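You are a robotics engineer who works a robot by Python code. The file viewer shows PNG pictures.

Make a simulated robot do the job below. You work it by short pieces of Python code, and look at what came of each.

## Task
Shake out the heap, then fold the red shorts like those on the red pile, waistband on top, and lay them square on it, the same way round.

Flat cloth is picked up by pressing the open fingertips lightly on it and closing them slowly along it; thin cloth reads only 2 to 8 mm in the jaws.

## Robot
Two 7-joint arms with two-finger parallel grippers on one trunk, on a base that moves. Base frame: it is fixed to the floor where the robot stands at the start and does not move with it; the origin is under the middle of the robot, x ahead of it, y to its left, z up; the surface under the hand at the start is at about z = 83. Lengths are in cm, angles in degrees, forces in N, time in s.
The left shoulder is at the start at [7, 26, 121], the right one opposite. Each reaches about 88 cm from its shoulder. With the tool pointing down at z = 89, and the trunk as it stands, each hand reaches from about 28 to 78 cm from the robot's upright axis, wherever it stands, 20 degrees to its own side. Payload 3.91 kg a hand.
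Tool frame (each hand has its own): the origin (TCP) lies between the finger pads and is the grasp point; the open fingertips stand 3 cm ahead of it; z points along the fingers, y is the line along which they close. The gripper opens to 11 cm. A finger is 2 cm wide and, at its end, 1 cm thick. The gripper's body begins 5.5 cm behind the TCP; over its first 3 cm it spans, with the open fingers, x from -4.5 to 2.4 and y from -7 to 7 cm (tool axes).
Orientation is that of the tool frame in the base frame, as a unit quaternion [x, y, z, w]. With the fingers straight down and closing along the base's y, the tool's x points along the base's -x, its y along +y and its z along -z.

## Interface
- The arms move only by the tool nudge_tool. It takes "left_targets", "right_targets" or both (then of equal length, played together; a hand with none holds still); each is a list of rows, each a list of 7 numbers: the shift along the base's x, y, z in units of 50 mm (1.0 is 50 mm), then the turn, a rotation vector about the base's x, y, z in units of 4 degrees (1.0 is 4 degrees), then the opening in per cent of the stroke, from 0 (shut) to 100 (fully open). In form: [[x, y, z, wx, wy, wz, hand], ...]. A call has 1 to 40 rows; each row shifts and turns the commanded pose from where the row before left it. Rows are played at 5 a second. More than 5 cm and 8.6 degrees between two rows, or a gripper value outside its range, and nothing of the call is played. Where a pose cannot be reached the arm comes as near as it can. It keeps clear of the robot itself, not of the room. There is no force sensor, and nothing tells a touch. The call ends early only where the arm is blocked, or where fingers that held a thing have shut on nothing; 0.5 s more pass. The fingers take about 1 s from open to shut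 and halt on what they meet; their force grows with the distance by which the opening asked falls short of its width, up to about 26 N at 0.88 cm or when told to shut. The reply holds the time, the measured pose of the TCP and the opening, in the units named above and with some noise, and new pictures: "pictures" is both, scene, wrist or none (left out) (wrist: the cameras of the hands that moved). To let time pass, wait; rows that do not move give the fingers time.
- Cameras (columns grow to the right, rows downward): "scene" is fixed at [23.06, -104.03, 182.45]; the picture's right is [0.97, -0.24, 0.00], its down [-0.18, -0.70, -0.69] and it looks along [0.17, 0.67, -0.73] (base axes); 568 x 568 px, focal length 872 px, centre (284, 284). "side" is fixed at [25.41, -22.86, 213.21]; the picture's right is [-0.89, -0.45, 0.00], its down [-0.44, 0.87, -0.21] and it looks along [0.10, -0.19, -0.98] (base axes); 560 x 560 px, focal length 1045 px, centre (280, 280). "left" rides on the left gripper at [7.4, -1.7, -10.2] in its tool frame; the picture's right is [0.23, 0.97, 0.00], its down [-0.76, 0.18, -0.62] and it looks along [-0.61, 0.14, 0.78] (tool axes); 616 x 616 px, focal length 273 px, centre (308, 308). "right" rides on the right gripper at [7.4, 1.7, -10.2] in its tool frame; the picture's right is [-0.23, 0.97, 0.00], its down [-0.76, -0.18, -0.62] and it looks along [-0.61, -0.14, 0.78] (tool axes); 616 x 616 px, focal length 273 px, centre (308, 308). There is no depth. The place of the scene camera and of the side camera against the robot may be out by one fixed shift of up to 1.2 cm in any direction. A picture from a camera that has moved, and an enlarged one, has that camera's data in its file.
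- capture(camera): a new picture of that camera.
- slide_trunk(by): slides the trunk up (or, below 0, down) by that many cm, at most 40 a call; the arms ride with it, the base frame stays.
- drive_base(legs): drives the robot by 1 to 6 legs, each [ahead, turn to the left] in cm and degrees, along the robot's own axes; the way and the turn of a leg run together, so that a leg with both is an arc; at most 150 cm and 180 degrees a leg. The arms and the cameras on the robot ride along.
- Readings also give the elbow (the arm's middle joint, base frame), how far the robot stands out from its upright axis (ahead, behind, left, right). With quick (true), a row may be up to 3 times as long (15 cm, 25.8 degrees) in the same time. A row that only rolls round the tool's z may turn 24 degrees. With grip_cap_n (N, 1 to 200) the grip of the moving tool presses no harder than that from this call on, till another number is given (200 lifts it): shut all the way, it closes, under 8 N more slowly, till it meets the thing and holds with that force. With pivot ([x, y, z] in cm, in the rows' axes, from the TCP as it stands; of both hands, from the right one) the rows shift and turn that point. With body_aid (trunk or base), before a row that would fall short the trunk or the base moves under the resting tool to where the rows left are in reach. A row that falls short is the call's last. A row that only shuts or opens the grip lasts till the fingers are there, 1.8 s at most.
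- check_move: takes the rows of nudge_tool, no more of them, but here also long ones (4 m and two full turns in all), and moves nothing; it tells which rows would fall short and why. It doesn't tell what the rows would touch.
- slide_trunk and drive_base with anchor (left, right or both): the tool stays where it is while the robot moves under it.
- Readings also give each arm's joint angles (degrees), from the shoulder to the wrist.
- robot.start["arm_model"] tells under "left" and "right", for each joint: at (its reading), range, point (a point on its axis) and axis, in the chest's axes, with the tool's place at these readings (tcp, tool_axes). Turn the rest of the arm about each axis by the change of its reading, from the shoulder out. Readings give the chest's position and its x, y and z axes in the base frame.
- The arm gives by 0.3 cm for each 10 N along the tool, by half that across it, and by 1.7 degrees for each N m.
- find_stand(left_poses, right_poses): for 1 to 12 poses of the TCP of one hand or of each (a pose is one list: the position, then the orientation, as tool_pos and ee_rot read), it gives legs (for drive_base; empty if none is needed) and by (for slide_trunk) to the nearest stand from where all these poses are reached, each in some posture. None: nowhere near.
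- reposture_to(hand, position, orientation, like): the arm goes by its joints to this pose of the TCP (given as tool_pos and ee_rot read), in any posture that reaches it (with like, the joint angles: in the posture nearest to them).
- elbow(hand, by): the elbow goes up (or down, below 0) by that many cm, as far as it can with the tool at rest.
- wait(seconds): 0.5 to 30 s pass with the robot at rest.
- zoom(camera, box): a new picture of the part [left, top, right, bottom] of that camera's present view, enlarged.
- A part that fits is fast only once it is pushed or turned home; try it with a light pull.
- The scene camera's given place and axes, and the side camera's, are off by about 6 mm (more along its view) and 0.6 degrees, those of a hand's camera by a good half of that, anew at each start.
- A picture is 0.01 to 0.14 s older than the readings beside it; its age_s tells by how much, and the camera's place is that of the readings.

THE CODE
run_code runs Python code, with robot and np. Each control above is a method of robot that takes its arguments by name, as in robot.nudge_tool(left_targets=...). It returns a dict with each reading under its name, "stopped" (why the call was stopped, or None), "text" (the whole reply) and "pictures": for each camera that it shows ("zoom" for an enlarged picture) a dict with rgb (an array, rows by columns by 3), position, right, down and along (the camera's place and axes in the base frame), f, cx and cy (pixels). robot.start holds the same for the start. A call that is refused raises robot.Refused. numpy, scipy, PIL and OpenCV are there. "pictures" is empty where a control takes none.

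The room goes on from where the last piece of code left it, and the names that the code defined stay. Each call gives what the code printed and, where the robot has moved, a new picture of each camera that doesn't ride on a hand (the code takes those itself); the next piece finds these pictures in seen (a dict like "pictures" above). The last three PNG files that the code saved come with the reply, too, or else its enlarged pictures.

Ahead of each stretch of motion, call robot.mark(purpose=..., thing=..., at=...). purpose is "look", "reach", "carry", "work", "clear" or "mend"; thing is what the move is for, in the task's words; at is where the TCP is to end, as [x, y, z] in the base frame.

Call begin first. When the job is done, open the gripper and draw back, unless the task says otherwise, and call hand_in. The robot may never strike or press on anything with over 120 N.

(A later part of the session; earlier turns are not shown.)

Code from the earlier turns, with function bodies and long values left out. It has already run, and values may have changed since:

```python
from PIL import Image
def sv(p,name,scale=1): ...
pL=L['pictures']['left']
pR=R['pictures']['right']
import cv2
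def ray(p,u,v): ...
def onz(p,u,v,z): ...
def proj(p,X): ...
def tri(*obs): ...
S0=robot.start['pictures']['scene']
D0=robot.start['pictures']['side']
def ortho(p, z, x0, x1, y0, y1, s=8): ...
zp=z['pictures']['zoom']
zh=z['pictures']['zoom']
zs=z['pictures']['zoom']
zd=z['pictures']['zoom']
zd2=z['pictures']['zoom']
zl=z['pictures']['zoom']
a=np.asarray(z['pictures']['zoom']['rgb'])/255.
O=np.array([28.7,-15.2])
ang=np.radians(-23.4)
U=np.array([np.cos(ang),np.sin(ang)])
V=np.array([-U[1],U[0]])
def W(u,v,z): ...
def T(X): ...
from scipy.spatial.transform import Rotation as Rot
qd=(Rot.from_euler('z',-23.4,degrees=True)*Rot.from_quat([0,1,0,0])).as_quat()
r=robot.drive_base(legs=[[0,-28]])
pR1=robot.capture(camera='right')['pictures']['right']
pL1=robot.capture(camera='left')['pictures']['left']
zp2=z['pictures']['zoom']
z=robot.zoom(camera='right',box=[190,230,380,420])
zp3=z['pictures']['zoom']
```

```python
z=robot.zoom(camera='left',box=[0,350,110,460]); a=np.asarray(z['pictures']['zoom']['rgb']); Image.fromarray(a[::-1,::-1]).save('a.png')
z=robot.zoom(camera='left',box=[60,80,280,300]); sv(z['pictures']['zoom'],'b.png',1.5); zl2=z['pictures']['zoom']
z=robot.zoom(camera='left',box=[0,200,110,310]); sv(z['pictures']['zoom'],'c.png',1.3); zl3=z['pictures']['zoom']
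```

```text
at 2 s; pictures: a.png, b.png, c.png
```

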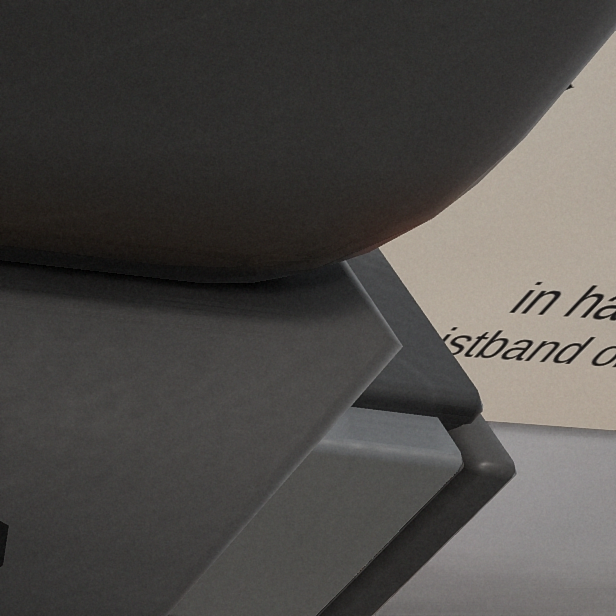

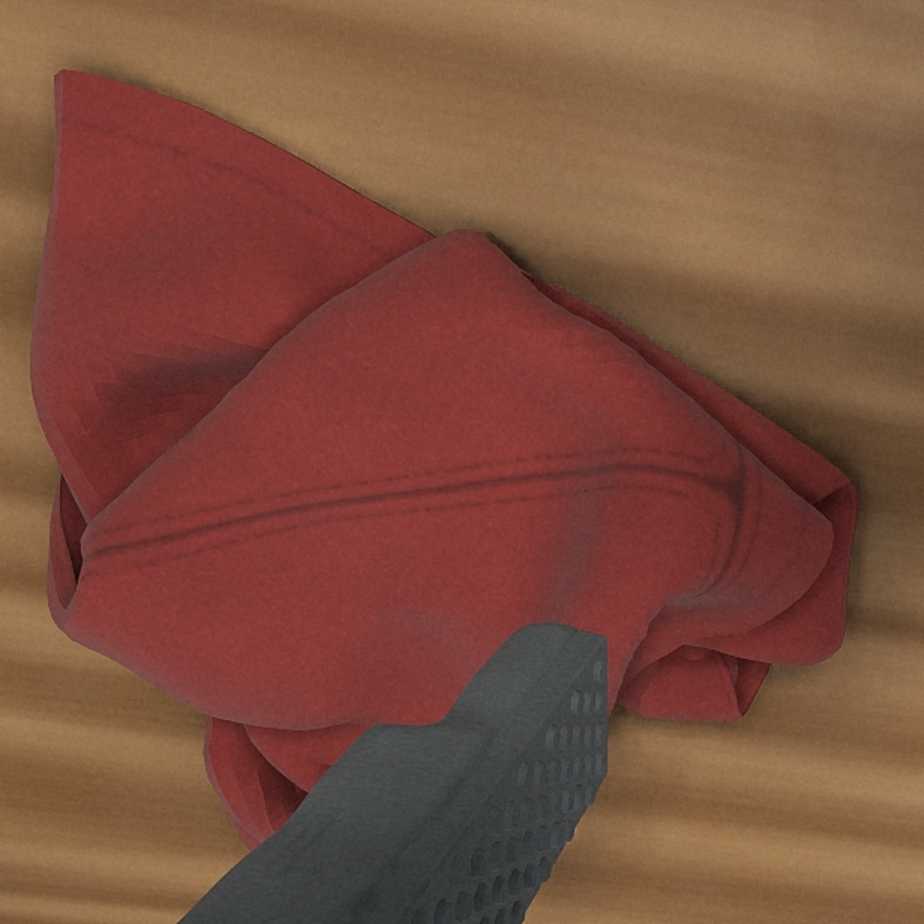

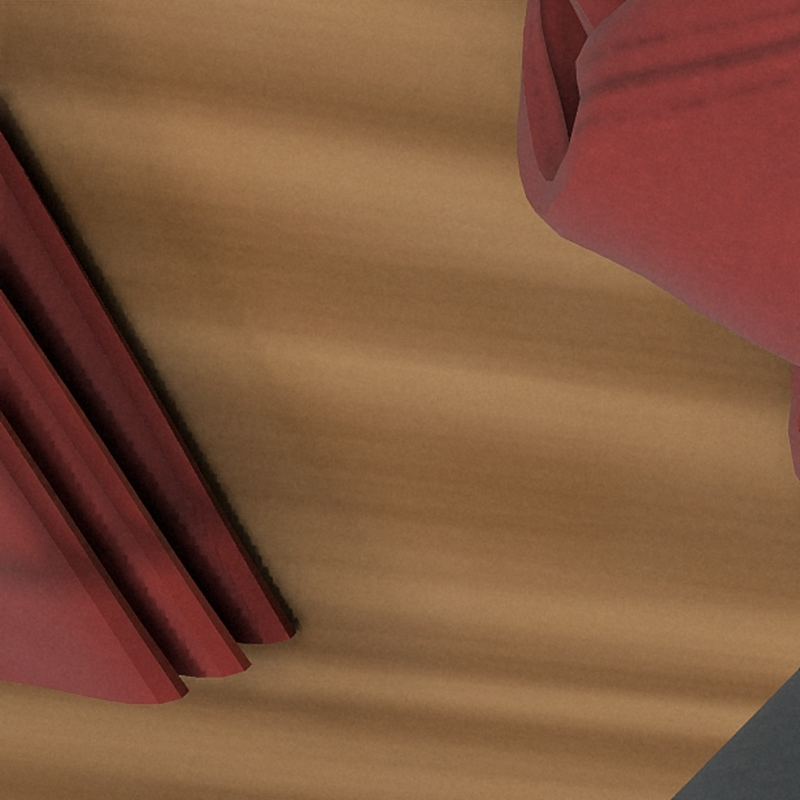

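```python
def tt(*o):
    X,e=tri(*o); return T(X),e
print('top far-left',tt((zp,587/1.5,866/1.5),(zp2,76/1.7,166/1.7),(zl3,186/1.3,695/1.3)))
print('2nd far-left',tt((zp,608/1.5,851/1.5),(zp2,66/1.7,184/1.7),(zl3,249/1.3,666/1.3)))
print('3rd far-left',tt((zp,621/1.5,833/1.5),(zp2,63/1.7,202/1.7),(zl3,297/1.3,632/1.3)))
print('top near-left',tt((zp,437/1.5,178/1.5),(zp2,600/1.7,697/1.7),(zp3,716/1.5,280/1.5)))
print('3rd near-left',tt((zp,517/1.5,195/1.5),(zp2,560/1.7,735/1.7),(zp3,734/1.5,229/1.5)))
for z in (85,86,87):
    print(z,'waist right',T(onz(zp,150/1.5,810/1.5,z)),T(onz(zp,105/1.5,728/1.5,z)),T(onz(zp,20/1.5,657/1.5,z)),'side line',T(onz(zp2,800/1.7,3/1.7,z)),T(onz(zp2,950/1.7,72/1.7,z)),T(onz(zp3,258/1.5,648/1.5,z)),T(onz(zp3,100/1.5,532/1.5,z)),'leg',T(onz(zp3,165/1.5,660/1.5,z)),T(onz(zp3,90/1.5,548/1.5,z)))
print('green',tt((S0,522,308),(pL1,490/1.5,517/1.5)),'blue',tt((S0,526,272),(pL1,541/1.5,525/1.5)))
print('yellow',tt((S0,455,302),(pL1,515/1.5,468/1.5)),tt((S0,350,290),(pL1,545/1.5,366/1.5)))
print('wtable corner',tt((D0,156,483),(pL1,489/1.5,238/1.5),(pL,272/1.5,122/1.5)))
print('table corner',tt((D0,228,552),(pL1,497/1.5,71/1.5),(pR,900/1.5,49/1.5)))
print('hem corner',tt((zd,864/1.7,657/1.7),(zl2,62/1.5,71/1.5),(zh,258/1.5,62/1.5),(zs,50/1.6,688/1.6)))
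print('seam T',tt((zd2,480/1.5,638/1.5),(zl2,738/1.5,488/1.5),(zl,95/1.5,255/1.5)))
print('crotch',tt((zl2,88/1.5,558/1.5),(zh,160/1.5,538/1.5),(zs,412/1.6,692/1.6)))
print('waist top',tt((zd2,290/1.5,685/1.5),(zl2,832/1.5,522/1.5),(zl,405/1.5,495/1.5)))
print('small corner',tt((zd2,155/1.5,190/1.5),(zl2,740/1.5,718/1.5),(zl,170/1.5,830/1.5)))
print('big corner',tt((zd2,107/1.5,470/1.5),(zl2,835/1.5,660/1.5),(zl,420/1.5,798/1.5)))
print('third',tt((zd2,315/1.5,760/1.5),(zl2,855/1.5,487/1.5),(zl,525/1.5,505/1.5)))
```

```text
top far-left (array([ 41.71, -49.72,  87.31]), [0.28, 0.22, 0.26])
2nd far-left (array([ 41.92, -49.47,  85.71]), [0.21, 0.2, 0.23])
3rd far-left (array([ 41.97, -49.46,  84.1 ]), [0.2, 0.18, 0.21])
top near-left (array([ 15.42, -50.79,  87.74]), [0.3, 0.43, 0.33])
3rd near-left (array([ 15.73, -49.92,  84.52]), [0.34, 0.5, 0.32])
85 waist right [ 43.97 -71.33  85.  ] [ 39.58 -71.5   85.  ] [ 36.51 -73.57  85.  ] side line [ 30.29 -74.76  85.  ] [ 24.82 -77.11  85.  ] [ 30.76 -76.04  85.  ] [ 21.98 -79.01  85.  ] leg [ 30.2  -80.47  85.  ] [ 22.69 -79.91  85.  ]
86 waist right [ 43.15 -70.32  86.  ] [ 38.86 -70.48  86.  ] [ 35.88 -72.51  86.  ] side line [ 30.06 -74.25  86.  ] [ 24.62 -76.57  86.  ] [ 29.74 -75.33  86.  ] [ 21.18 -78.23  86.  ] leg [ 29.19 -79.65  86.  ] [ 21.87 -79.1   86.  ]
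87 waist right [ 42.33 -69.31  87.  ] [ 38.15 -69.47  87.  ] [ 35.24 -71.44  87.  ] side line [ 29.82 -73.73  87.  ] [ 24.43 -76.04  87.  ] [ 28.72 -74.62  87.  ] [ 20.38 -77.44  87.  ] leg [ 28.18 -78.83  87.  ] [ 21.05 -78.3   87.  ]
green (array([51.04,  8.47, 83.84]), [0.82, 0.82]) blue (array([52.08, 16.94, 83.3 ]), [0.72, 0.72])
yellow (array([41.47, 10.08, 82.4 ]), [0.28, 0.28]) (array([25.23,  9.79, 82.84]), [0.12, 0.12])
wtable corner (array([12.77,  1.41, 80.6 ]), [0.84, 0.73, 0.3])
table corner (array([ 0.55, -0.34, 82.05]), [0.82, 0.79, 0.18])
hem corner (array([ 10.05, -31.45,  84.84]), [0.8, 0.37, 0.32, 0.31])
seam T (array([ 17.59, -10.62,  89.61]), [0.67, 0.5, 0.49])
crotch (array([ 23.45, -32.41,  89.66]), [0.17, 0.5, 0.51])
waist top (array([19.11, -7.82, 87.16]), [0.47, 0.58, 0.31])
small corner (array([ 27.56, -11.28,  86.36]), [0.4, 0.51, 0.42])
big corner (array([24.33, -7.6 , 86.33]), [0.53, 0.72, 0.42])
third (array([18.4 , -7.25, 85.28]), [0.73, 0.62, 0.58])
at 2 s; pictures: none, as the robot has not moved
```

```python
from scipy.spatial.transform import Slerp
from scipy.interpolate import PchipInterpolator
state=dict(r)
def upd(r):
    global state
    if 'left_tool_pos' in r: state=dict(r)
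    return r
def pose(h): return np.array(state[h+'_tool_pos'],float),Rot.from_quat(state[h+'_ee_rot'])
RT=Rot.from_euler('z',-23.4,degrees=True)
DOWN=Rot.from_quat([0,1,0,0])
def ori(yaw=0,tilt=0,roll=0):
    # table frame: tool down, rolled about its own z, tilted forward by tilt, then yawed (left +)
    return RT*Rot.from_euler('z',yaw,degrees=True)*Rot.from_euler('y',-tilt,degrees=True)*Rot.from_euler('z',roll,degrees=True)*DOWN
grip={'left':100,'right':100}
def plan(h,wps,ns,ease=True,start=None):
    # wps: list of (pos,rot,grip); ns: rows for each stretch
    p0,R0=pose(h) if start is None else start
    P=[p0]+[np.asarray(w[0],float) for w in wps]; Rs=[R0]
    for w in wps: Rs.append(w[1] if w[1] is not None else Rs[-1])
    G=[grip[h]]
    for w in wps: G.append(w[2] if len(w)>2 and w[2] is not None else G[-1])
    t=np.r_[0,np.cumsum(ns)].astype(float); N=int(t[-1]); ts=np.arange(N+1,dtype=float)
    if ease and N>=6:
        w=np.ones(N); w[0]=w[-1]=0.45; w[1]=w[-2]=0.8; ts=np.r_[0,np.cumsum(w)]/w.sum()*N; ts[-1]=N
    pp=PchipInterpolator(t,np.array(P))(ts) if len(P)>2 else np.array([np.interp(ts,t,np.array(P)[:,i]) for i in range(3)]).T
    rr=Slerp(t,Rot.concatenate(Rs))(np.clip(ts,0,N)); gg=np.interp(ts,t,G)
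    rows=[]
    for i in range(N):
        rows.append([*((pp[i+1]-pp[i])/5),*(np.degrees((rr[i+1]*rr[i].inv()).as_rotvec())/4),float(np.clip(gg[i+1],0,100))])
    return [[float(x) for x in row] for row in rows]
def lim(rows): 
    a=np.array(rows); return round(np.linalg.norm(a[:,:3],axis=1).max()*5,2),round(np.linalg.norm(a[:,3:6],axis=1).max()*4,2)
def show():
    for h in ('left','right'):
        p,R=pose(h); M=(RT.inv()*R).as_matrix()
        print(h,'uvz',T(p),'zax',M[:,2],'yax',M[:,1],'w',state[h+'_width'],'q',state[h+'_joint angles'],'elbow',T(state[h+'_elbow']))
    b=state['robot x, y, heading']; print('base',T([b[0],b[1],0])[:2],round(b[2]+23.4,1),'chest z',state['chest position'][2],'t',state['t'],'stopped',state['stopped'])
def kw(l,r):
    k={}
    if l is not None: k['left_targets']=l
    if r is not None: k['right_targets']=r
    return k
def chk(l=None,r=None):
    print([lim(x) for x in (l,r) if x is not None]); c=robot.check_move(**kw(l,r)); print(c['text']); return c
def go(l=None,r=None,**k):
    res=robot.nudge_tool(**kw(l,r),pictures='none',**k); upd(res)
    if l is not None: grip['left']=l[-1][6]
    if r is not None: grip['right']=r[-1][6]
    if res['stopped']: print(res['text'])
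    show(); return res
def cap(c): return robot.capture(camera=c)['pictures'][c]
def zm(c,box): return robot.zoom(camera=c,box=[int(x) for x in box])['pictures']['zoom']
show()
rows=plan('right',[(np.array([24,-54,120]),ori(-30,28),100)],[8])
c=chk(r=rows)
```

```text
left uvz [ 13.07  -2.06 117.31] zax [ 0.  0. -1.] yax [0.08 1.   0.  ] w 11.0 q [147.4, -6.8, -129.7, 98.1, -33.3, 50.2, -159.4] elbow [ -2.16  19.33 151.3 ]
right uvz [ -2.48 -50.26 114.44] zax [-0.  0. -1.] yax [0.08 1.   0.  ] w 11.0 q [0.0, 129.4, 3.5, 122.3, -68.8, 34.2, 130.1] elbow [-26.86 -53.25 145.1 ]
base [-32.6    2.69] -4.7 chest z 120.95 t 2.2 stopped None
[(np.float64(2.99), np.float64(5.78))]
right hand would fall short: row 6, 7, 8 (row 6: joint 7 at its end (1 is at the shoulder); short by 2.0 cm and 4.0 degrees; another posture of the arm reaches the last pose; with body_aid the robot looks for a place from which the rows are in reach)
at 2 s; pictures: scene, side
```

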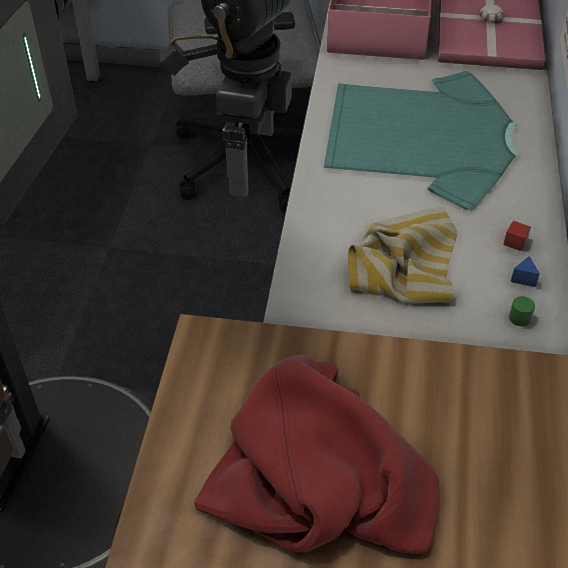

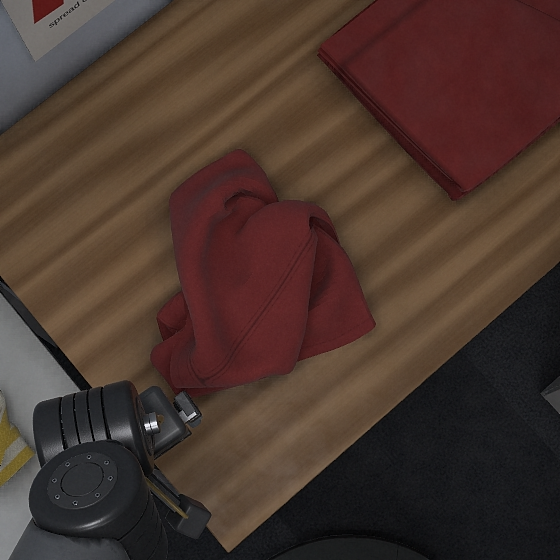

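```python
from scipy.optimize import least_squares
AM=robot.start['arm_model']
def rotm(a,t):
    K=np.array([[0,-a[2],a[1]],[a[2],0,-a[0]],[-a[1],a[0],0]]); return np.eye(3)+np.sin(t)*K+(1-np.cos(t))*K@K
for h in AM:
    AM[h]['A']=np.array(AM[h]['axis']); AM[h]['A']/=np.linalg.norm(AM[h]['A'],axis=1)[:,None]; AM[h]['P']=np.array(AM[h]['point']); AM[h]['rg']=np.array(AM[h]['range'])
def fk(h,q,jac=False):
    m=AM[h]; R=np.eye(3); t=np.zeros(3); pts=[]; axs=[]
    for i in range(7):
        a=m['A'][i]; p=m['P'][i]; pts.append(R@p+t); axs.append(R@a)
        Ri=rotm(a,np.radians(q[i]-m['at'][i])); t=R@(p-Ri@p)+t; R=R@Ri
    p=R@np.array(m['tcp'])+t; Rt=R@np.array(m['tool_axes']).T
    if jac:
        pts=np.array(pts); axs=np.array(axs)
        return p,Rt,pts,np.vstack([np.cross(axs,p-pts).T,axs.T])
    return p,Rt,np.array(pts)
def chest(st=None):
    if st is None:
        return np.array(state['chest position']),np.array(state['chest axes']).T if False else Rot.from_euler('z',state['robot x, y, heading'][2],degrees=True).as_matrix()
    u,v,hd,z=st; return W(u,v,z),Rot.from_euler('z',hd-23.4,degrees=True).as_matrix()
for h in ('left','right'):
    c,C=chest(); p,Rt,pts=fk(h,state[h+'_joint angles']); print(C@p+c,state[h+'_tool_pos'],C@pts[3]+c,state[h+'_elbow'])
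def ik(h,pos,rot,q0,st=None,it=60,center=0.0):
    c,C=chest(st); pt=C.T@(np.asarray(pos)-c); Rt=C.T@rot.as_matrix(); q=np.array(q0,float); lo,hi=AM[h]['rg'].T; lo=lo+2; hi=hi-2
    for k in range(it):
        p,R,pts,J=fk(h,q,True); e=np.r_[pt-p,20*Rot.from_matrix(Rt@R.T).as_rotvec()]; J=J.copy(); J[3:]*=20
        if np.linalg.norm(e)<0.02 and (center==0 or k>25): break
        free=np.ones(7,bool)
        for _ in range(4):
            Jf=J*free; Ji=Jf.T@np.linalg.inv(Jf@Jf.T+1.0*np.eye(6)); dq=Ji@e
            if center and k<it-10:
                x=(q-(lo+hi)/2)/((hi-lo)/2); dq=dq+(np.eye(7)-Ji@Jf)@(-center*x**3*free)
            dq=np.degrees(dq); s=np.abs(dq).max(); 
            if s>15: dq*=15/s
            bad=free&(((q+dq<lo)&(q<=lo+1e-6))|((q+dq>hi)&(q>=hi-1e-6)))
            if not bad.any(): break
            free&=~bad
        q=np.clip(q+dq*free,lo,hi)
    p,R,pts=fk(h,q); err=np.linalg.norm(np.r_[pt-p,20*Rot.from_matrix(Rt@R.T).as_rotvec()])
    return q,err,T(C@pts[3]+c)
def iks(h,pos,rot,st=None,n=14):
    rng=np.random.default_rng(0); out=[]
    lo,hi=AM[h]['rg'].T
    for k in range(n):
        q,e,el=ik(h,pos,rot,state[h+'_joint angles'] if k==0 else lo+(hi-lo)*rng.random(7),st,center=0.3)
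        if e<0.3 and not any(np.abs(q-o[0]).max()<25 for o in out): out.append((q,e,el))
    return out
st=(-24,-28,0,121)
for h,p in (('left',W(19,-9,88)),('right',W(25,-47,120))):
  for tilt in (0,45,90):
    for roll in (0,90,-90,180):
        print(h,tilt,roll,[ (np.round(q).astype(int).tolist(),np.round(el).tolist()) for q,e,el in iks(h,p,ori(0,tilt,roll),st,6)][:2])
```

```text
[ 39.89 -22.27 117.33] [39.88, -22.28, 117.31] [ 34.34   3.34 151.3 ] [34.4, 3.4, 151.3]
[  6.46 -60.29 114.52] [6.46, -60.34, 114.44] [-17.12 -53.43 145.13] [-17.1, -53.4, 145.1]
left 0 0 []
left 0 90 [([96, 27, -114, 120, -69, -6, -89], [18.0, 13.0, 123.0])]
left 0 -90 []
left 0 180 [([96, 27, -114, 120, -69, -6, 1], [18.0, 13.0, 123.0])]
left 45 0 [([3, 20, -24, 139, -30, -94, 60], [-12.0, 10.0, 85.0])]
left 45 90 []
left 45 -90 [([4, 21, -25, 139, -28, -94, -29], [-12.0, 10.0, 85.0])]
left 45 180 [([19, 36, -51, 139, -10, -95, -111], [-5.0, 18.0, 91.0])]
left 90 0 [([-22, 7, -27, 125, 28, -9, -9], [-28.0, 1.0, 85.0])]
left 90 90 [([-18, 14, -36, 125, 39, -10, 83], [-26.0, 5.0, 85.0])]
left 90 -90 [([-21, 9, -29, 125, 30, -9, -98], [-28.0, 2.0, 85.0])]
left 90 180 [([-27, -21, 6, 125, -15, -9, 166], [-30.0, -15.0, 88.0])]
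right 0 0 []
right 0 90 []
right 0 -90 []
right 0 180 []
right 45 0 []
right 45 90 []
right 45 -90 []
right 45 180 []
right 90 0 []
right 90 90 []
right 90 -90 []
right 90 180 []
at 2 s; pictures: none, as the robot has not moved
```

```python
def ik2(h,pos,rot,q0,st=None,w=0.0,qref=None):
    c,C=chest(st); pt=C.T@(np.asarray(pos)-c); Rt=C.T@rot.as_matrix(); lo,hi=AM[h]['rg'].T; lo=lo+3; hi=hi-3
    qref=(lo+hi)/2 if qref is None else np.asarray(qref); sc=(hi-lo)/2
    def f(q):
        p,R,pts=fk(h,q); return np.r_[p-pt,20*Rot.from_matrix(R@Rt.T).as_rotvec(),w*(q-qref)/sc]
    def j(q):
        p,R,pts,J=fk(h,q,True); J=J*np.pi/180; J[3:]*=20; return np.vstack([J,np.diag(w/sc)])
    s=least_squares(f,np.clip(q0,lo+0.1,hi-0.1),j,bounds=(lo,hi),max_nfev=60)
    p,R,pts=fk(h,s.x); return s.x,np.linalg.norm(s.fun[:6]),T(C@pts[3]+c)
def iks(h,pos,rot,st=None,n=10):
    rng=np.random.default_rng(0); out=[]; lo,hi=AM[h]['rg'].T
    for k in range(n):
        q,e,el=ik2(h,pos,rot,np.array(state[h+'_joint angles']) if k==0 else lo+(hi-lo)*(0.15+0.7*rng.random(7)),st,w=0.3)
        if e<0.3 and not any(np.abs(q-o[0]).max()<25 for o in out): out.append((q,e,el))
    return out
def fmt(o): return [(np.round(q).astype(int).tolist(),np.round(el).astype(int).tolist()) for q,e,el in o][:3]
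import time; t0=time.time()
for zc in (121,140):
  st=(-24,-28,0,zc)
  for h,p in (('left',W(19,-9,88)),('right',W(25,-47,120))):
    for tilt in (0,45,90):
        for roll in (0,180):
            print(zc,h,tilt,roll,fmt(iks(h,p,ori(0,tilt,roll),st,8)))
print(time.time()-t0)
```

```text
121 left 0 0 []
121 left 0 180 [([97, 27, -115, 120, -68, -6, 1], [18, 12, 124])]
121 left 45 0 [([22, 38, -56, 139, -7, -95, 70], [-4, 19, 92])]
121 left 45 180 [([25, 40, -61, 139, -3, -95, -108], [-2, 20, 94])]
121 left 90 0 [([-20, 11, -32, 125, 34, -9, -8], [-27, 4, 85])]
121 left 90 180 [([-26, -4, -13, 125, 9, -9, 169], [-31, -6, 86])]
121 right 0 0 [([135, 23, -111, 101, -81, 40, 163], [9, -66, 146])]
121 right 0 180 [([137, 22, -115, 101, -77, 41, -16], [8, -66, 147])]
121 right 45 0 [([141, 27, -109, 137, -75, -8, -162], [6, -69, 147])]
121 right 45 180 [([141, 27, -110, 137, -74, -8, 18], [6, -69, 148])]
121 right 90 0 []
121 right 90 180 []
140 left 0 0 [([60, 27, -97, 94, -70, -28, 153], [13, 13, 122])]
140 left 0 180 [([67, 26, -108, 95, -63, -23, -23], [15, 12, 125])]
140 left 45 0 [([-2, 23, -51, 108, 42, -53, 15], [-16, 11, 104])]
140 left 45 180 [([60, 25, -144, 107, 48, -76, -89], [12, 12, 120]), ([26, 34, -95, 107, 56, -63, -138], [-3, 17, 110]), ([8, 30, -68, 107, 49, -57, -154], [-11, 14, 106])]
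140 left 90 0 [([-17, 4, -24, 84, 27, 22, 7], [-25, 0, 103])]
140 left 90 180 [([-12, 11, -40, 81, 44, 18, -163], [-22, 3, 103]), ([-20, -10, 2, 85, -6, 25, 169], [-27, -8, 104])]
140 right 0 0 []
140 right 0 180 [([113, 26, -112, 112, -72, 15, -6], [16, -68, 153])]
140 right 45 0 [([72, 37, -102, 141, 65, -112, 37], [13, -74, 130]), ([122, 9, -136, 141, -66, -45, -143], [16, -58, 158])]
140 right 45 180 [([122, 9, -136, 141, -66, -45, 37], [16, -58, 158])]
140 right 90 0 [([-5, 1, -26, 138, 34, -37, -23], [-17, -53, 102])]
140 right 90 180 [([-4, 3, -29, 138, 37, -37, 156], [-17, -54, 102])]
2.8453807830810547
at 2 s; pictures: none, as the robot has not moved
```

```python
robot.mark(purpose='reach',thing='the heap (stand in front of it)',at=[42,-33,130])
upd(robot.slide_trunk(by=19))
upd(robot.drive_base(legs=[[0,-32]])); show()
pR2=cap('right'); pL2=cap('left'); sv(pR2,'r.png',1.5); sv(pL2,'l.png',1.5)
```

```text
left uvz [  3.87 -25.38 136.24] zax [ 0.  0. -1.] yax [0.6 0.8 0. ] w 11.0 q [147.4, -6.7, -129.6, 98.2, -33.4, 50.2, -159.4] elbow [  2.19   0.73 170.3 ]
right uvz [-34.87 -57.99 133.48] zax [ 0.  0. -1.] yax [0.6 0.8 0. ] w 11.0 q [0.1, 129.3, 3.5, 122.3, -68.9, 34.2, 130.1] elbow [-57.28 -47.67 164.1 ]
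base [-32.44   2.42] -36.9 chest z 139.91 t 7.3 stopped None
at 7 s; pictures: scene, side, r.png, l.png
```

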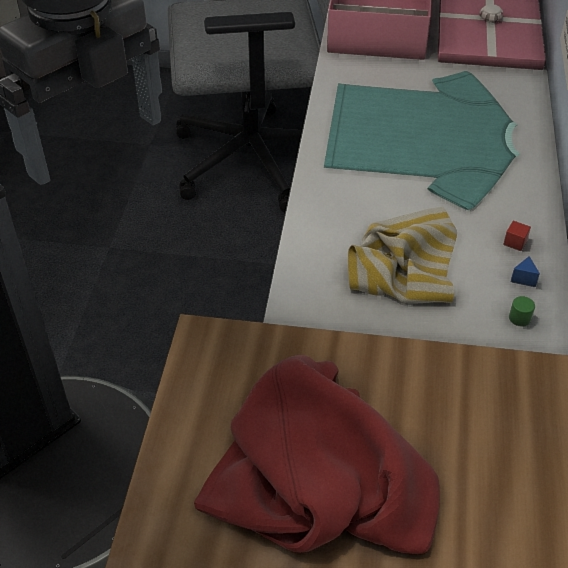

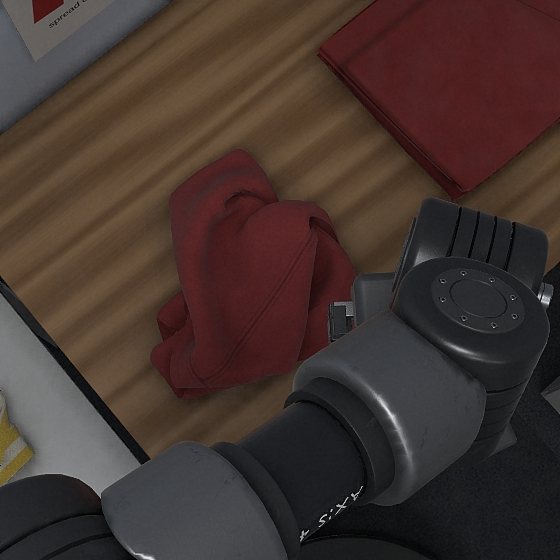

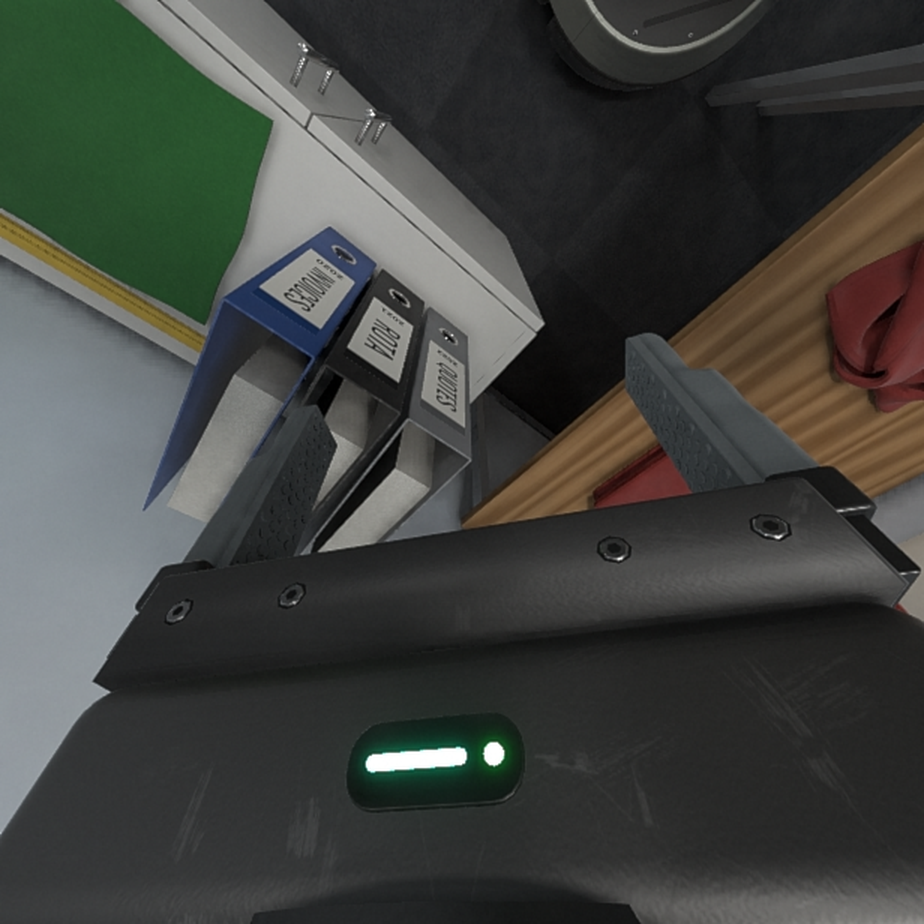

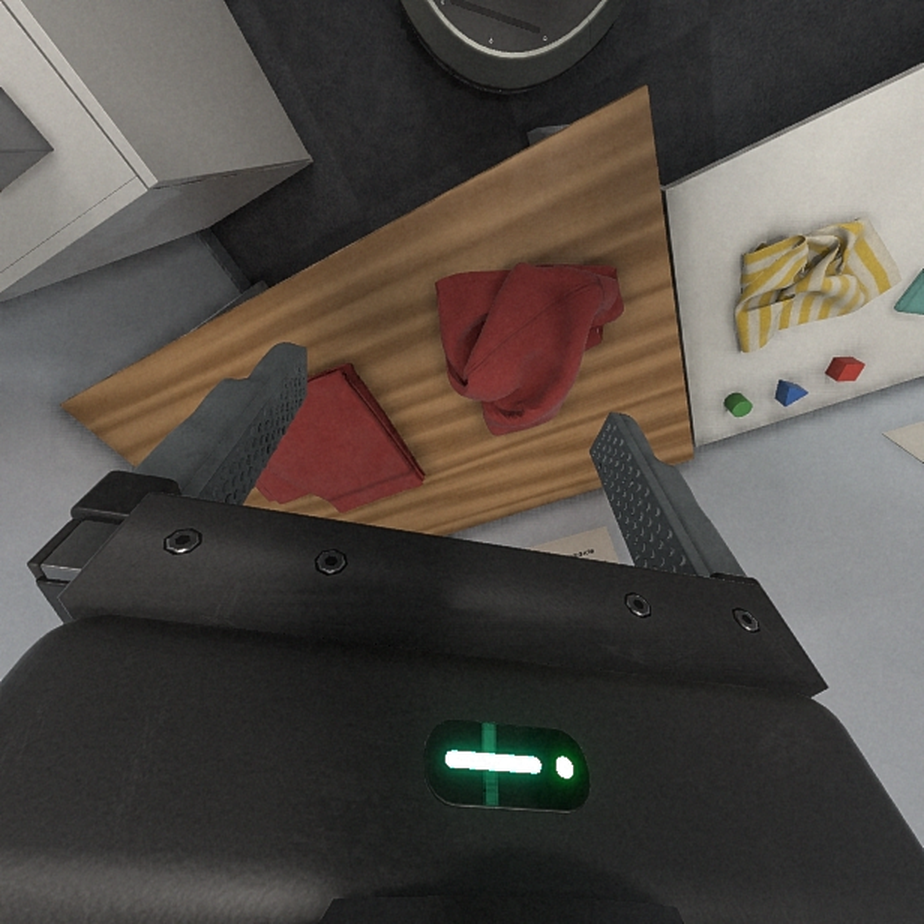

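```python
zp4=zm('left',[160,225,300,365]); sv(zp4,'a.png',1.5)
print('binder top',[T(onz(pR2,470/1.5,460/1.5,z)) for z in (105,108,111)],'foot',T(onz(pR2,467/1.5,335/1.5,76)),'wall',T(onz(pR2,0,255/1.5,76)))
b=state['robot x, y, heading']; d=W(-25,-28,0)[:2]-np.array(b[:2]); hd=np.degrees(np.arctan2(d[1],d[0])); print(d,hd)
upd(robot.drive_base(legs=[[0,float(hd-b[2])],[float(np.linalg.norm(d)),0],[0,float(-23.4-hd)]])); show(); print(state['text'][:200])
pR3=cap('right'); pL3=cap('left'); sv(pR3,'r.png',1.5); sv(pL3,'l.png',1.5)
```

```text
binder top [array([-19.43, -74.83, 105.  ]), array([-21.01, -73.08, 108.  ]), array([-22.59, -71.32, 111.  ])] foot [-22.15 -71.71  76.  ] wall [ -83.96 -107.54   76.  ]
[ -5.25 -30.87] -99.65954194697701
left uvz [ 20.38 -31.14 136.29] zax [ 0.  0. -1.] yax [0.04 1.   0.  ] w 11.0 q [147.4, -6.8, -129.5, 98.1, -33.5, 50.2, -159.4] elbow [  4.36 -10.32 170.3 ]
right uvz [  6.76 -79.85 133.42] zax [-0.  0. -1.] yax [0.04 1.   0.  ] w 11.0 q [0.0, 129.3, 3.6, 122.3, -68.9, 34.2, 130.1] elbow [-17.44 -83.82 164.  ]
base [-24.86 -28.07] -2.4 chest z 139.91 t 14.7 stopped None
t: 14.7
left_tool_pos: [35.04, -51.87, 136.29]
left_ee_rot: [0.223, 0.975, 0.0, 0.0]
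left_width: 11.0
left_joint angles: [147.4, -6.8, -129.5, 98.1, -33.5, 50.2, -159.4]
left_elbow: [28.6, -26.4, 170.
at 15 s; pictures: scene, side, a.png, r.png, l.png
```

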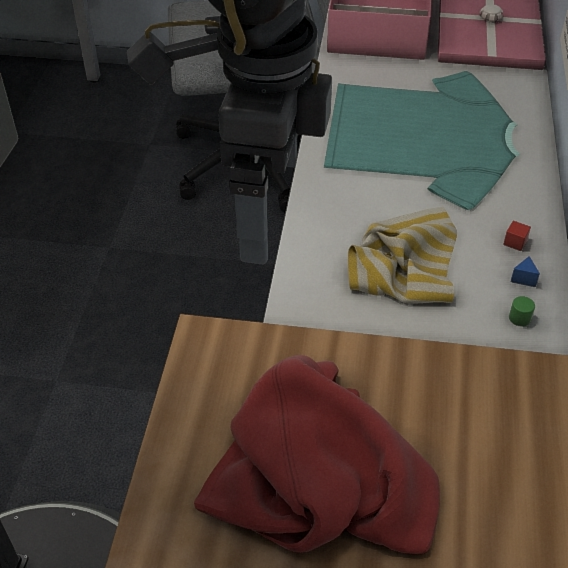

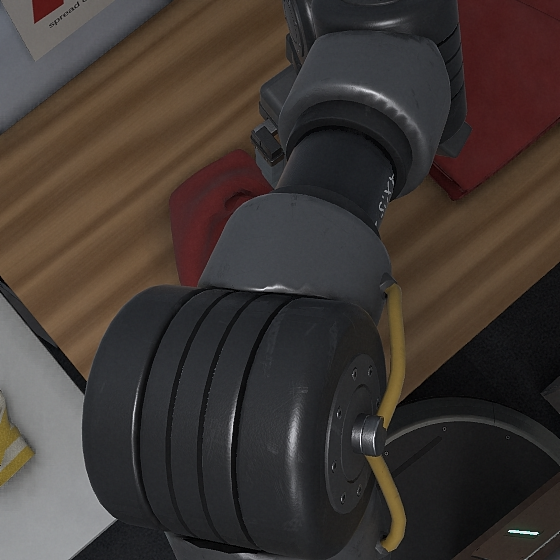

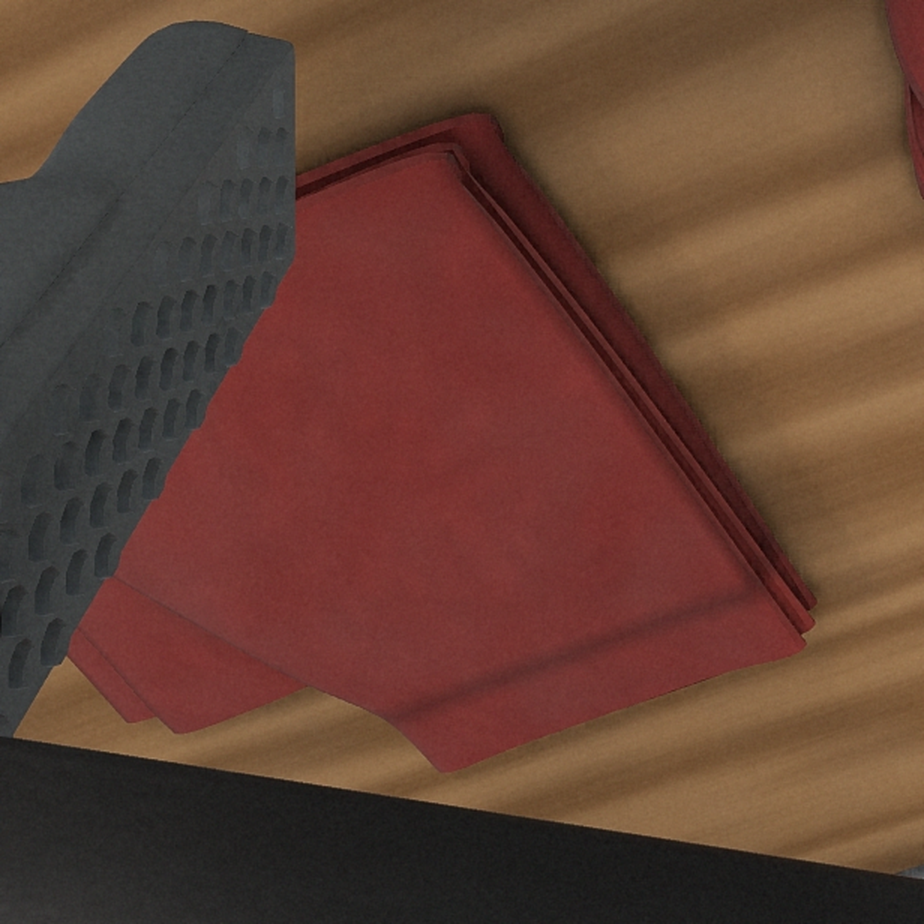

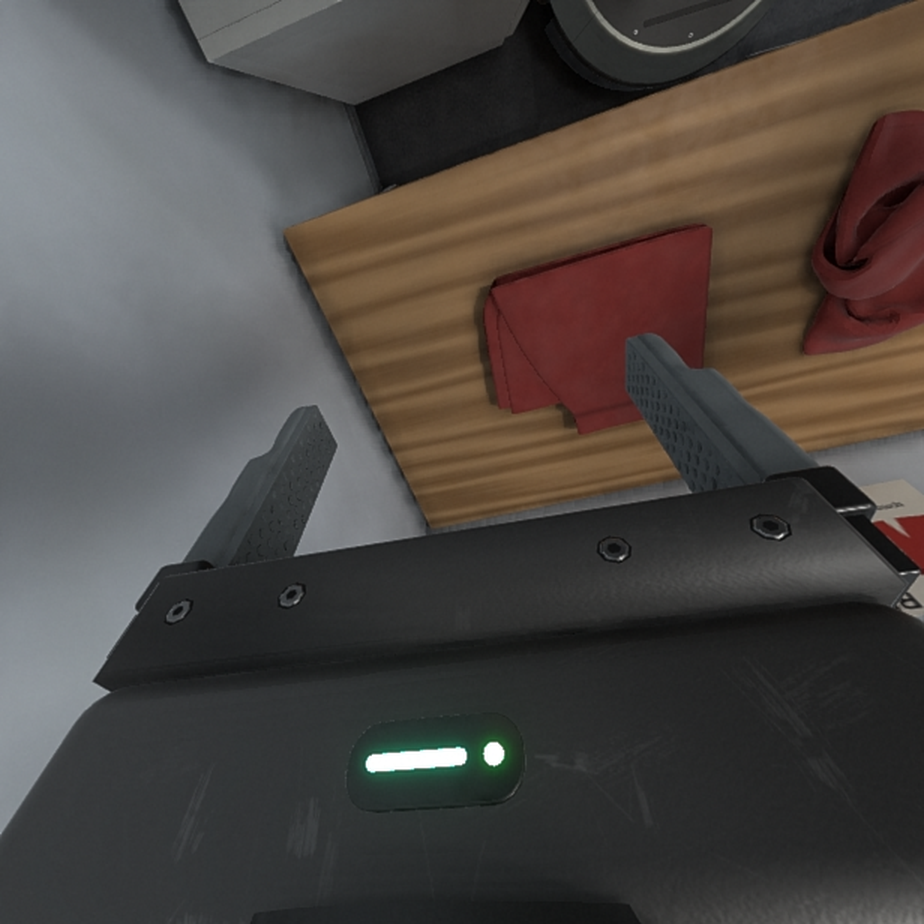

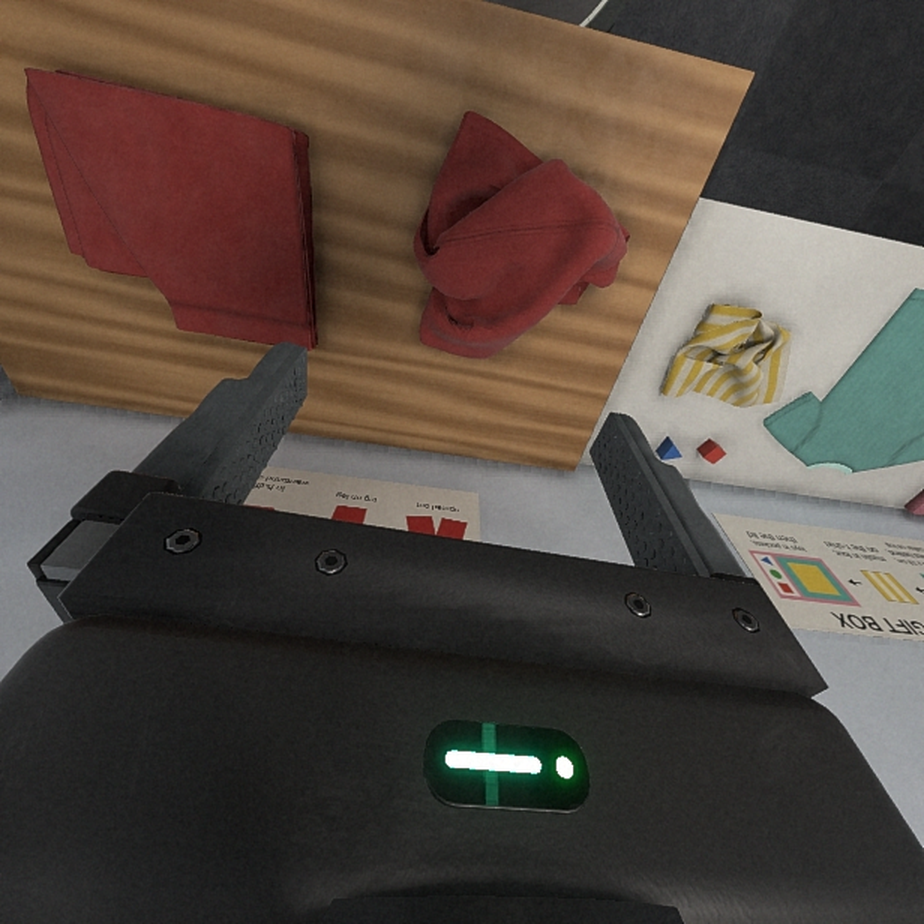

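```python
zp5=zm('right',[305,130,485,310]); sv(zp5,'a.png',1.5)
zp6=zm('left',[0,25,230,255]); sv(zp6,'b.png',1.5)
z=zm('left',[160,260,330,430]); Image.fromarray(np.asarray(z['rgb'])[::-1,::-1]).resize((924,924)).save('c.png')
```

```text
at 15 s; pictures: a.png, b.png, c.png
```

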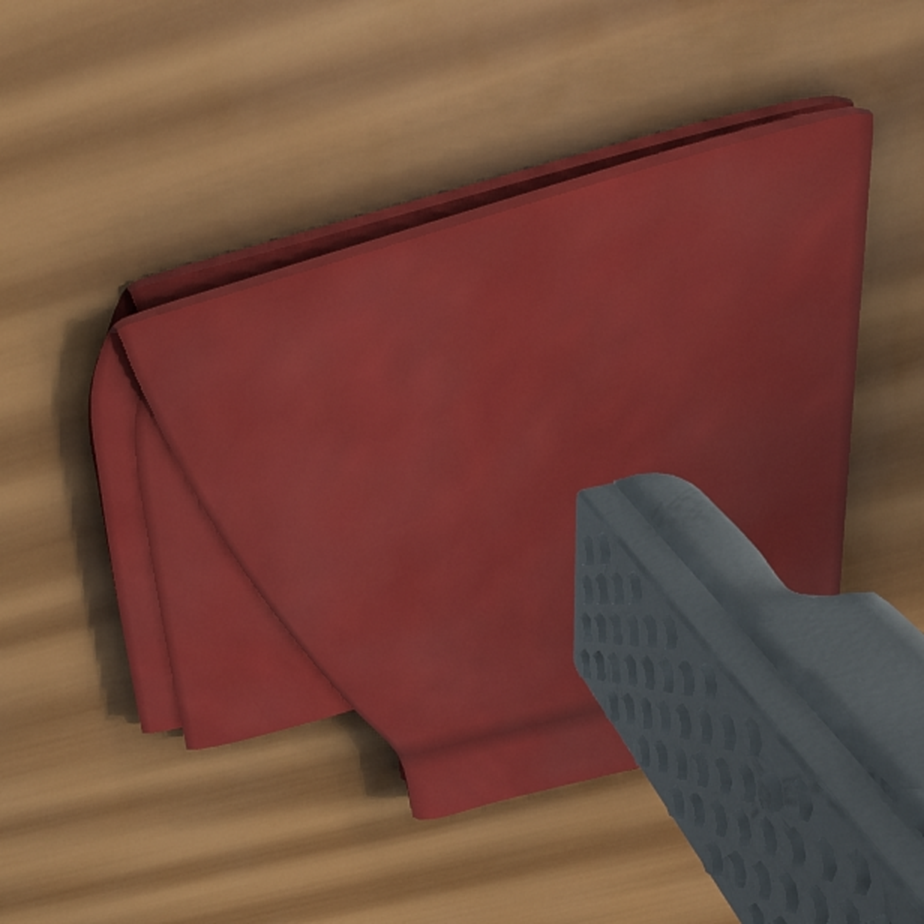

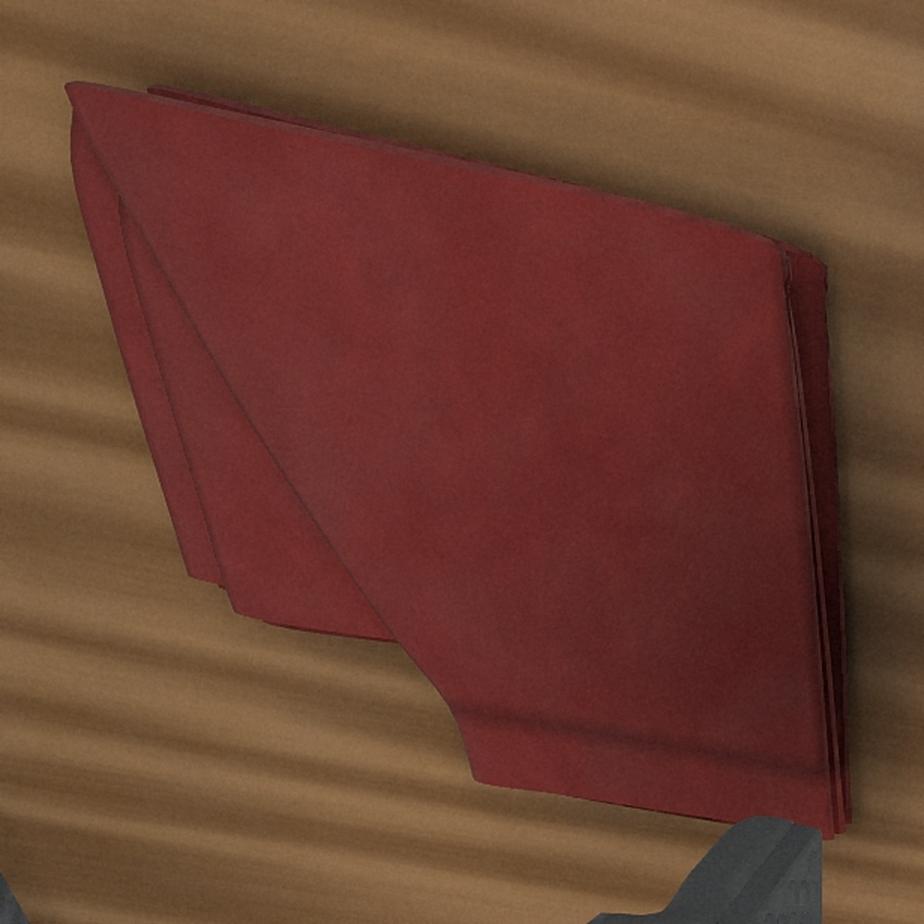

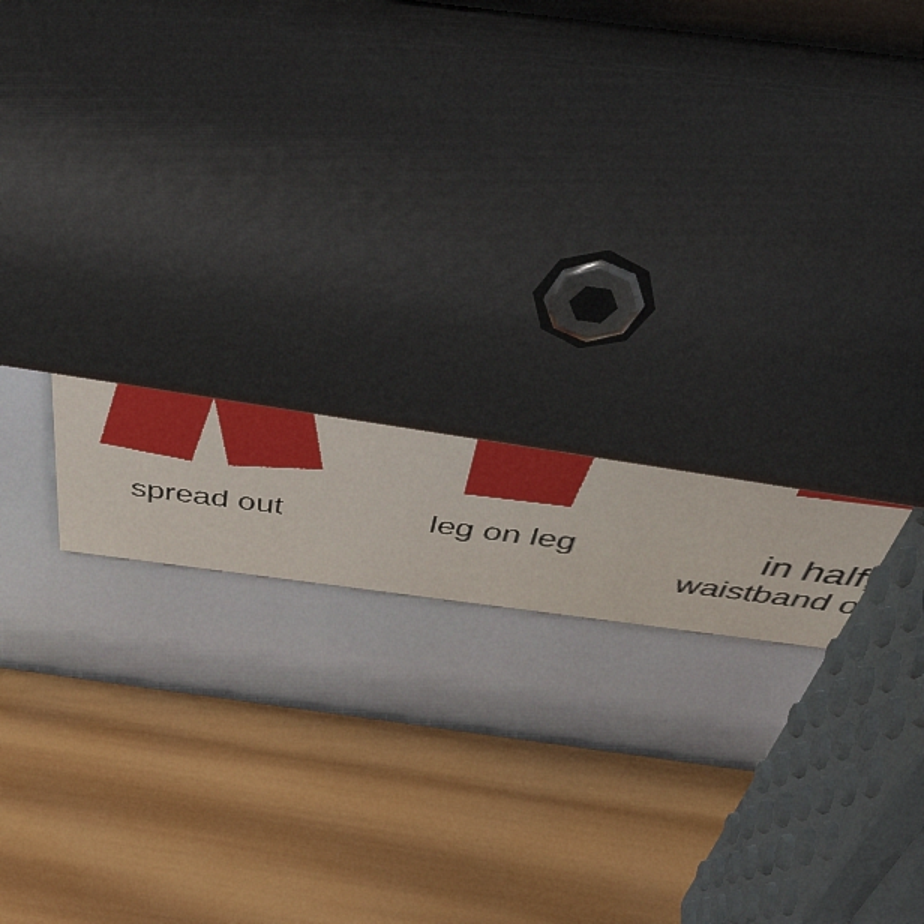

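```python
def ort(p,z,u0=-5,u1=65,v0=-90,v1=15,s=9,gain=1.0,step=5):
    us=u1-np.arange(int((u1-u0)*s))/s; vs=v1-np.arange(int((v1-v0)*s))/s
    UU,VV=np.meshgrid(us,vs,indexing='ij')
    X=np.stack([O[0]+U[0]*UU+V[0]*VV,O[1]+U[1]*UU+V[1]*VV,np.full(UU.shape,z)],-1)
    uv=proj(p,X).astype(np.float32)
    im=cv2.remap(np.asarray(p['rgb']).astype(np.uint8),uv[...,0],uv[...,1],cv2.INTER_CUBIC)
    w=(X-np.array(p['position']))@np.array(p['along']); im[w<=0]=0
    im=np.ascontiguousarray(np.clip(im*gain,0,255).astype(np.uint8))
    for u in range(int(np.ceil(u0/step))*step,int(u1)+1,step):
        r=int((u1-u)*s); cv2.putText(im,str(u),(2,r+4),0,0.42,(255,255,0),1)
        for v in range(int(np.ceil(v0/step))*step,int(v1)+1,step):
            cv2.drawMarker(im,(int((v1-v)*s),r),(0,255,255),cv2.MARKER_CROSS,7 if (u%10==0 and v%10==0) else 3,1)
    for v in range(int(np.ceil(v0/step))*step,int(v1)+1,step):
        cv2.putText(im,str(v),(int((v1-v)*s)-12,12),0,0.42,(255,255,0),1)
    return im
Image.fromarray(ort(zp6,87.3,10,47,-85,-45,22,1.4)).save('a.png')
Image.fromarray(ort(zp5,87.3,10,47,-85,-45,22,1.4)).save('b.png')
print('waist right',tt((zp5,416/1.5,817/1.5),(zp6,475/1.5,780/1.5),(zp4,443/1.5,771/1.5)))
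print('hem1',tt((zp5,188/1.5,748/1.5),(zp6,236/1.5,612/1.5),(zp4,178/1.5,733/1.5)))
print('hem2',tt((zp5,143/1.5,732/1.5),(zp6,189/1.5,574/1.5),(zp4,128/1.5,722/1.5)))
print('fold right',tt((zp5,115/1.5,326/1.5),(zp6,67/1.5,85/1.5)))
print('fold left',tt((zp5,870/1.5,112/1.5),(zp6,778/1.5,243/1.5),(zp4,450/1.5,152/1.5)))
print('waist left',tt((zp6,832/1.5,838/1.5),(zp4,805/1.5,647/1.5),(zp,587/1.5,866/1.5),(zl3,186/1.3,695/1.3)))
print('table corner',tt((pL3,754/1.5,72/1.5),(pL2,647/1.5,86/1.5),(pL1,497/1.5,71/1.5),(pR,900/1.5,49/1.5)))
print('table far left',tt((pL3,575/1.5,469/1.5),(pL2,693/1.5,457/1.5),(pL,135/1.5,468/1.5)))
print('table right',tt((pR3,283/1.5,232/1.5),(pL2,60/1.5,406/1.5),(pR1,68/1.5,432/1.5)))
print('green',tt((pL2,738/1.5,404/1.5),(pL1,490/1.5,517/1.5),(S0,522,308)))
print('white corner',tt((pL2,666/1.5,190/1.5),(pL1,489/1.5,238/1.5),(pL,272/1.5,122/1.5)))
zh3=zm('left',[265,60,445,240]); sv(zh3,'c.png',1.5)
```

```text
waist right (array([ 42.41, -69.34,  87.15]), [0.09, 0.14, 0.06])
hem1 (array([ 35.68, -79.32,  86.82]), [0.06, 0.11, 0.05])
hem2 (array([ 34.35, -81.19,  86.57]), [0.03, 0.07, 0.06])
fold right (array([ 15.98, -78.31,  87.27]), [0.13, 0.13])
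fold left (array([ 15.87, -51.11,  87.64]), [0.04, 0.19, 0.17])
waist left (array([ 42.76, -50.61,  86.32]), [0.03, 0.11, 0.1, 0.03])
table corner (array([ 1.22, -1.02, 83.13]), [0.19, 0.09, 0.12, 0.28])
table far left (array([61.1 ,  0.04, 82.29]), [0.16, 0.2, 0.26])
table right (array([   2.62, -102.92,   82.86]), [0.04, 0.18, 0.17])
green (array([50.92,  8.23, 83.63]), [0.67, 0.49, 1.15])
white corner (array([13.43,  1.09, 79.14]), [0.07, 0.11, 0.12])
at 15 s; pictures: a.png, b.png, c.png
```

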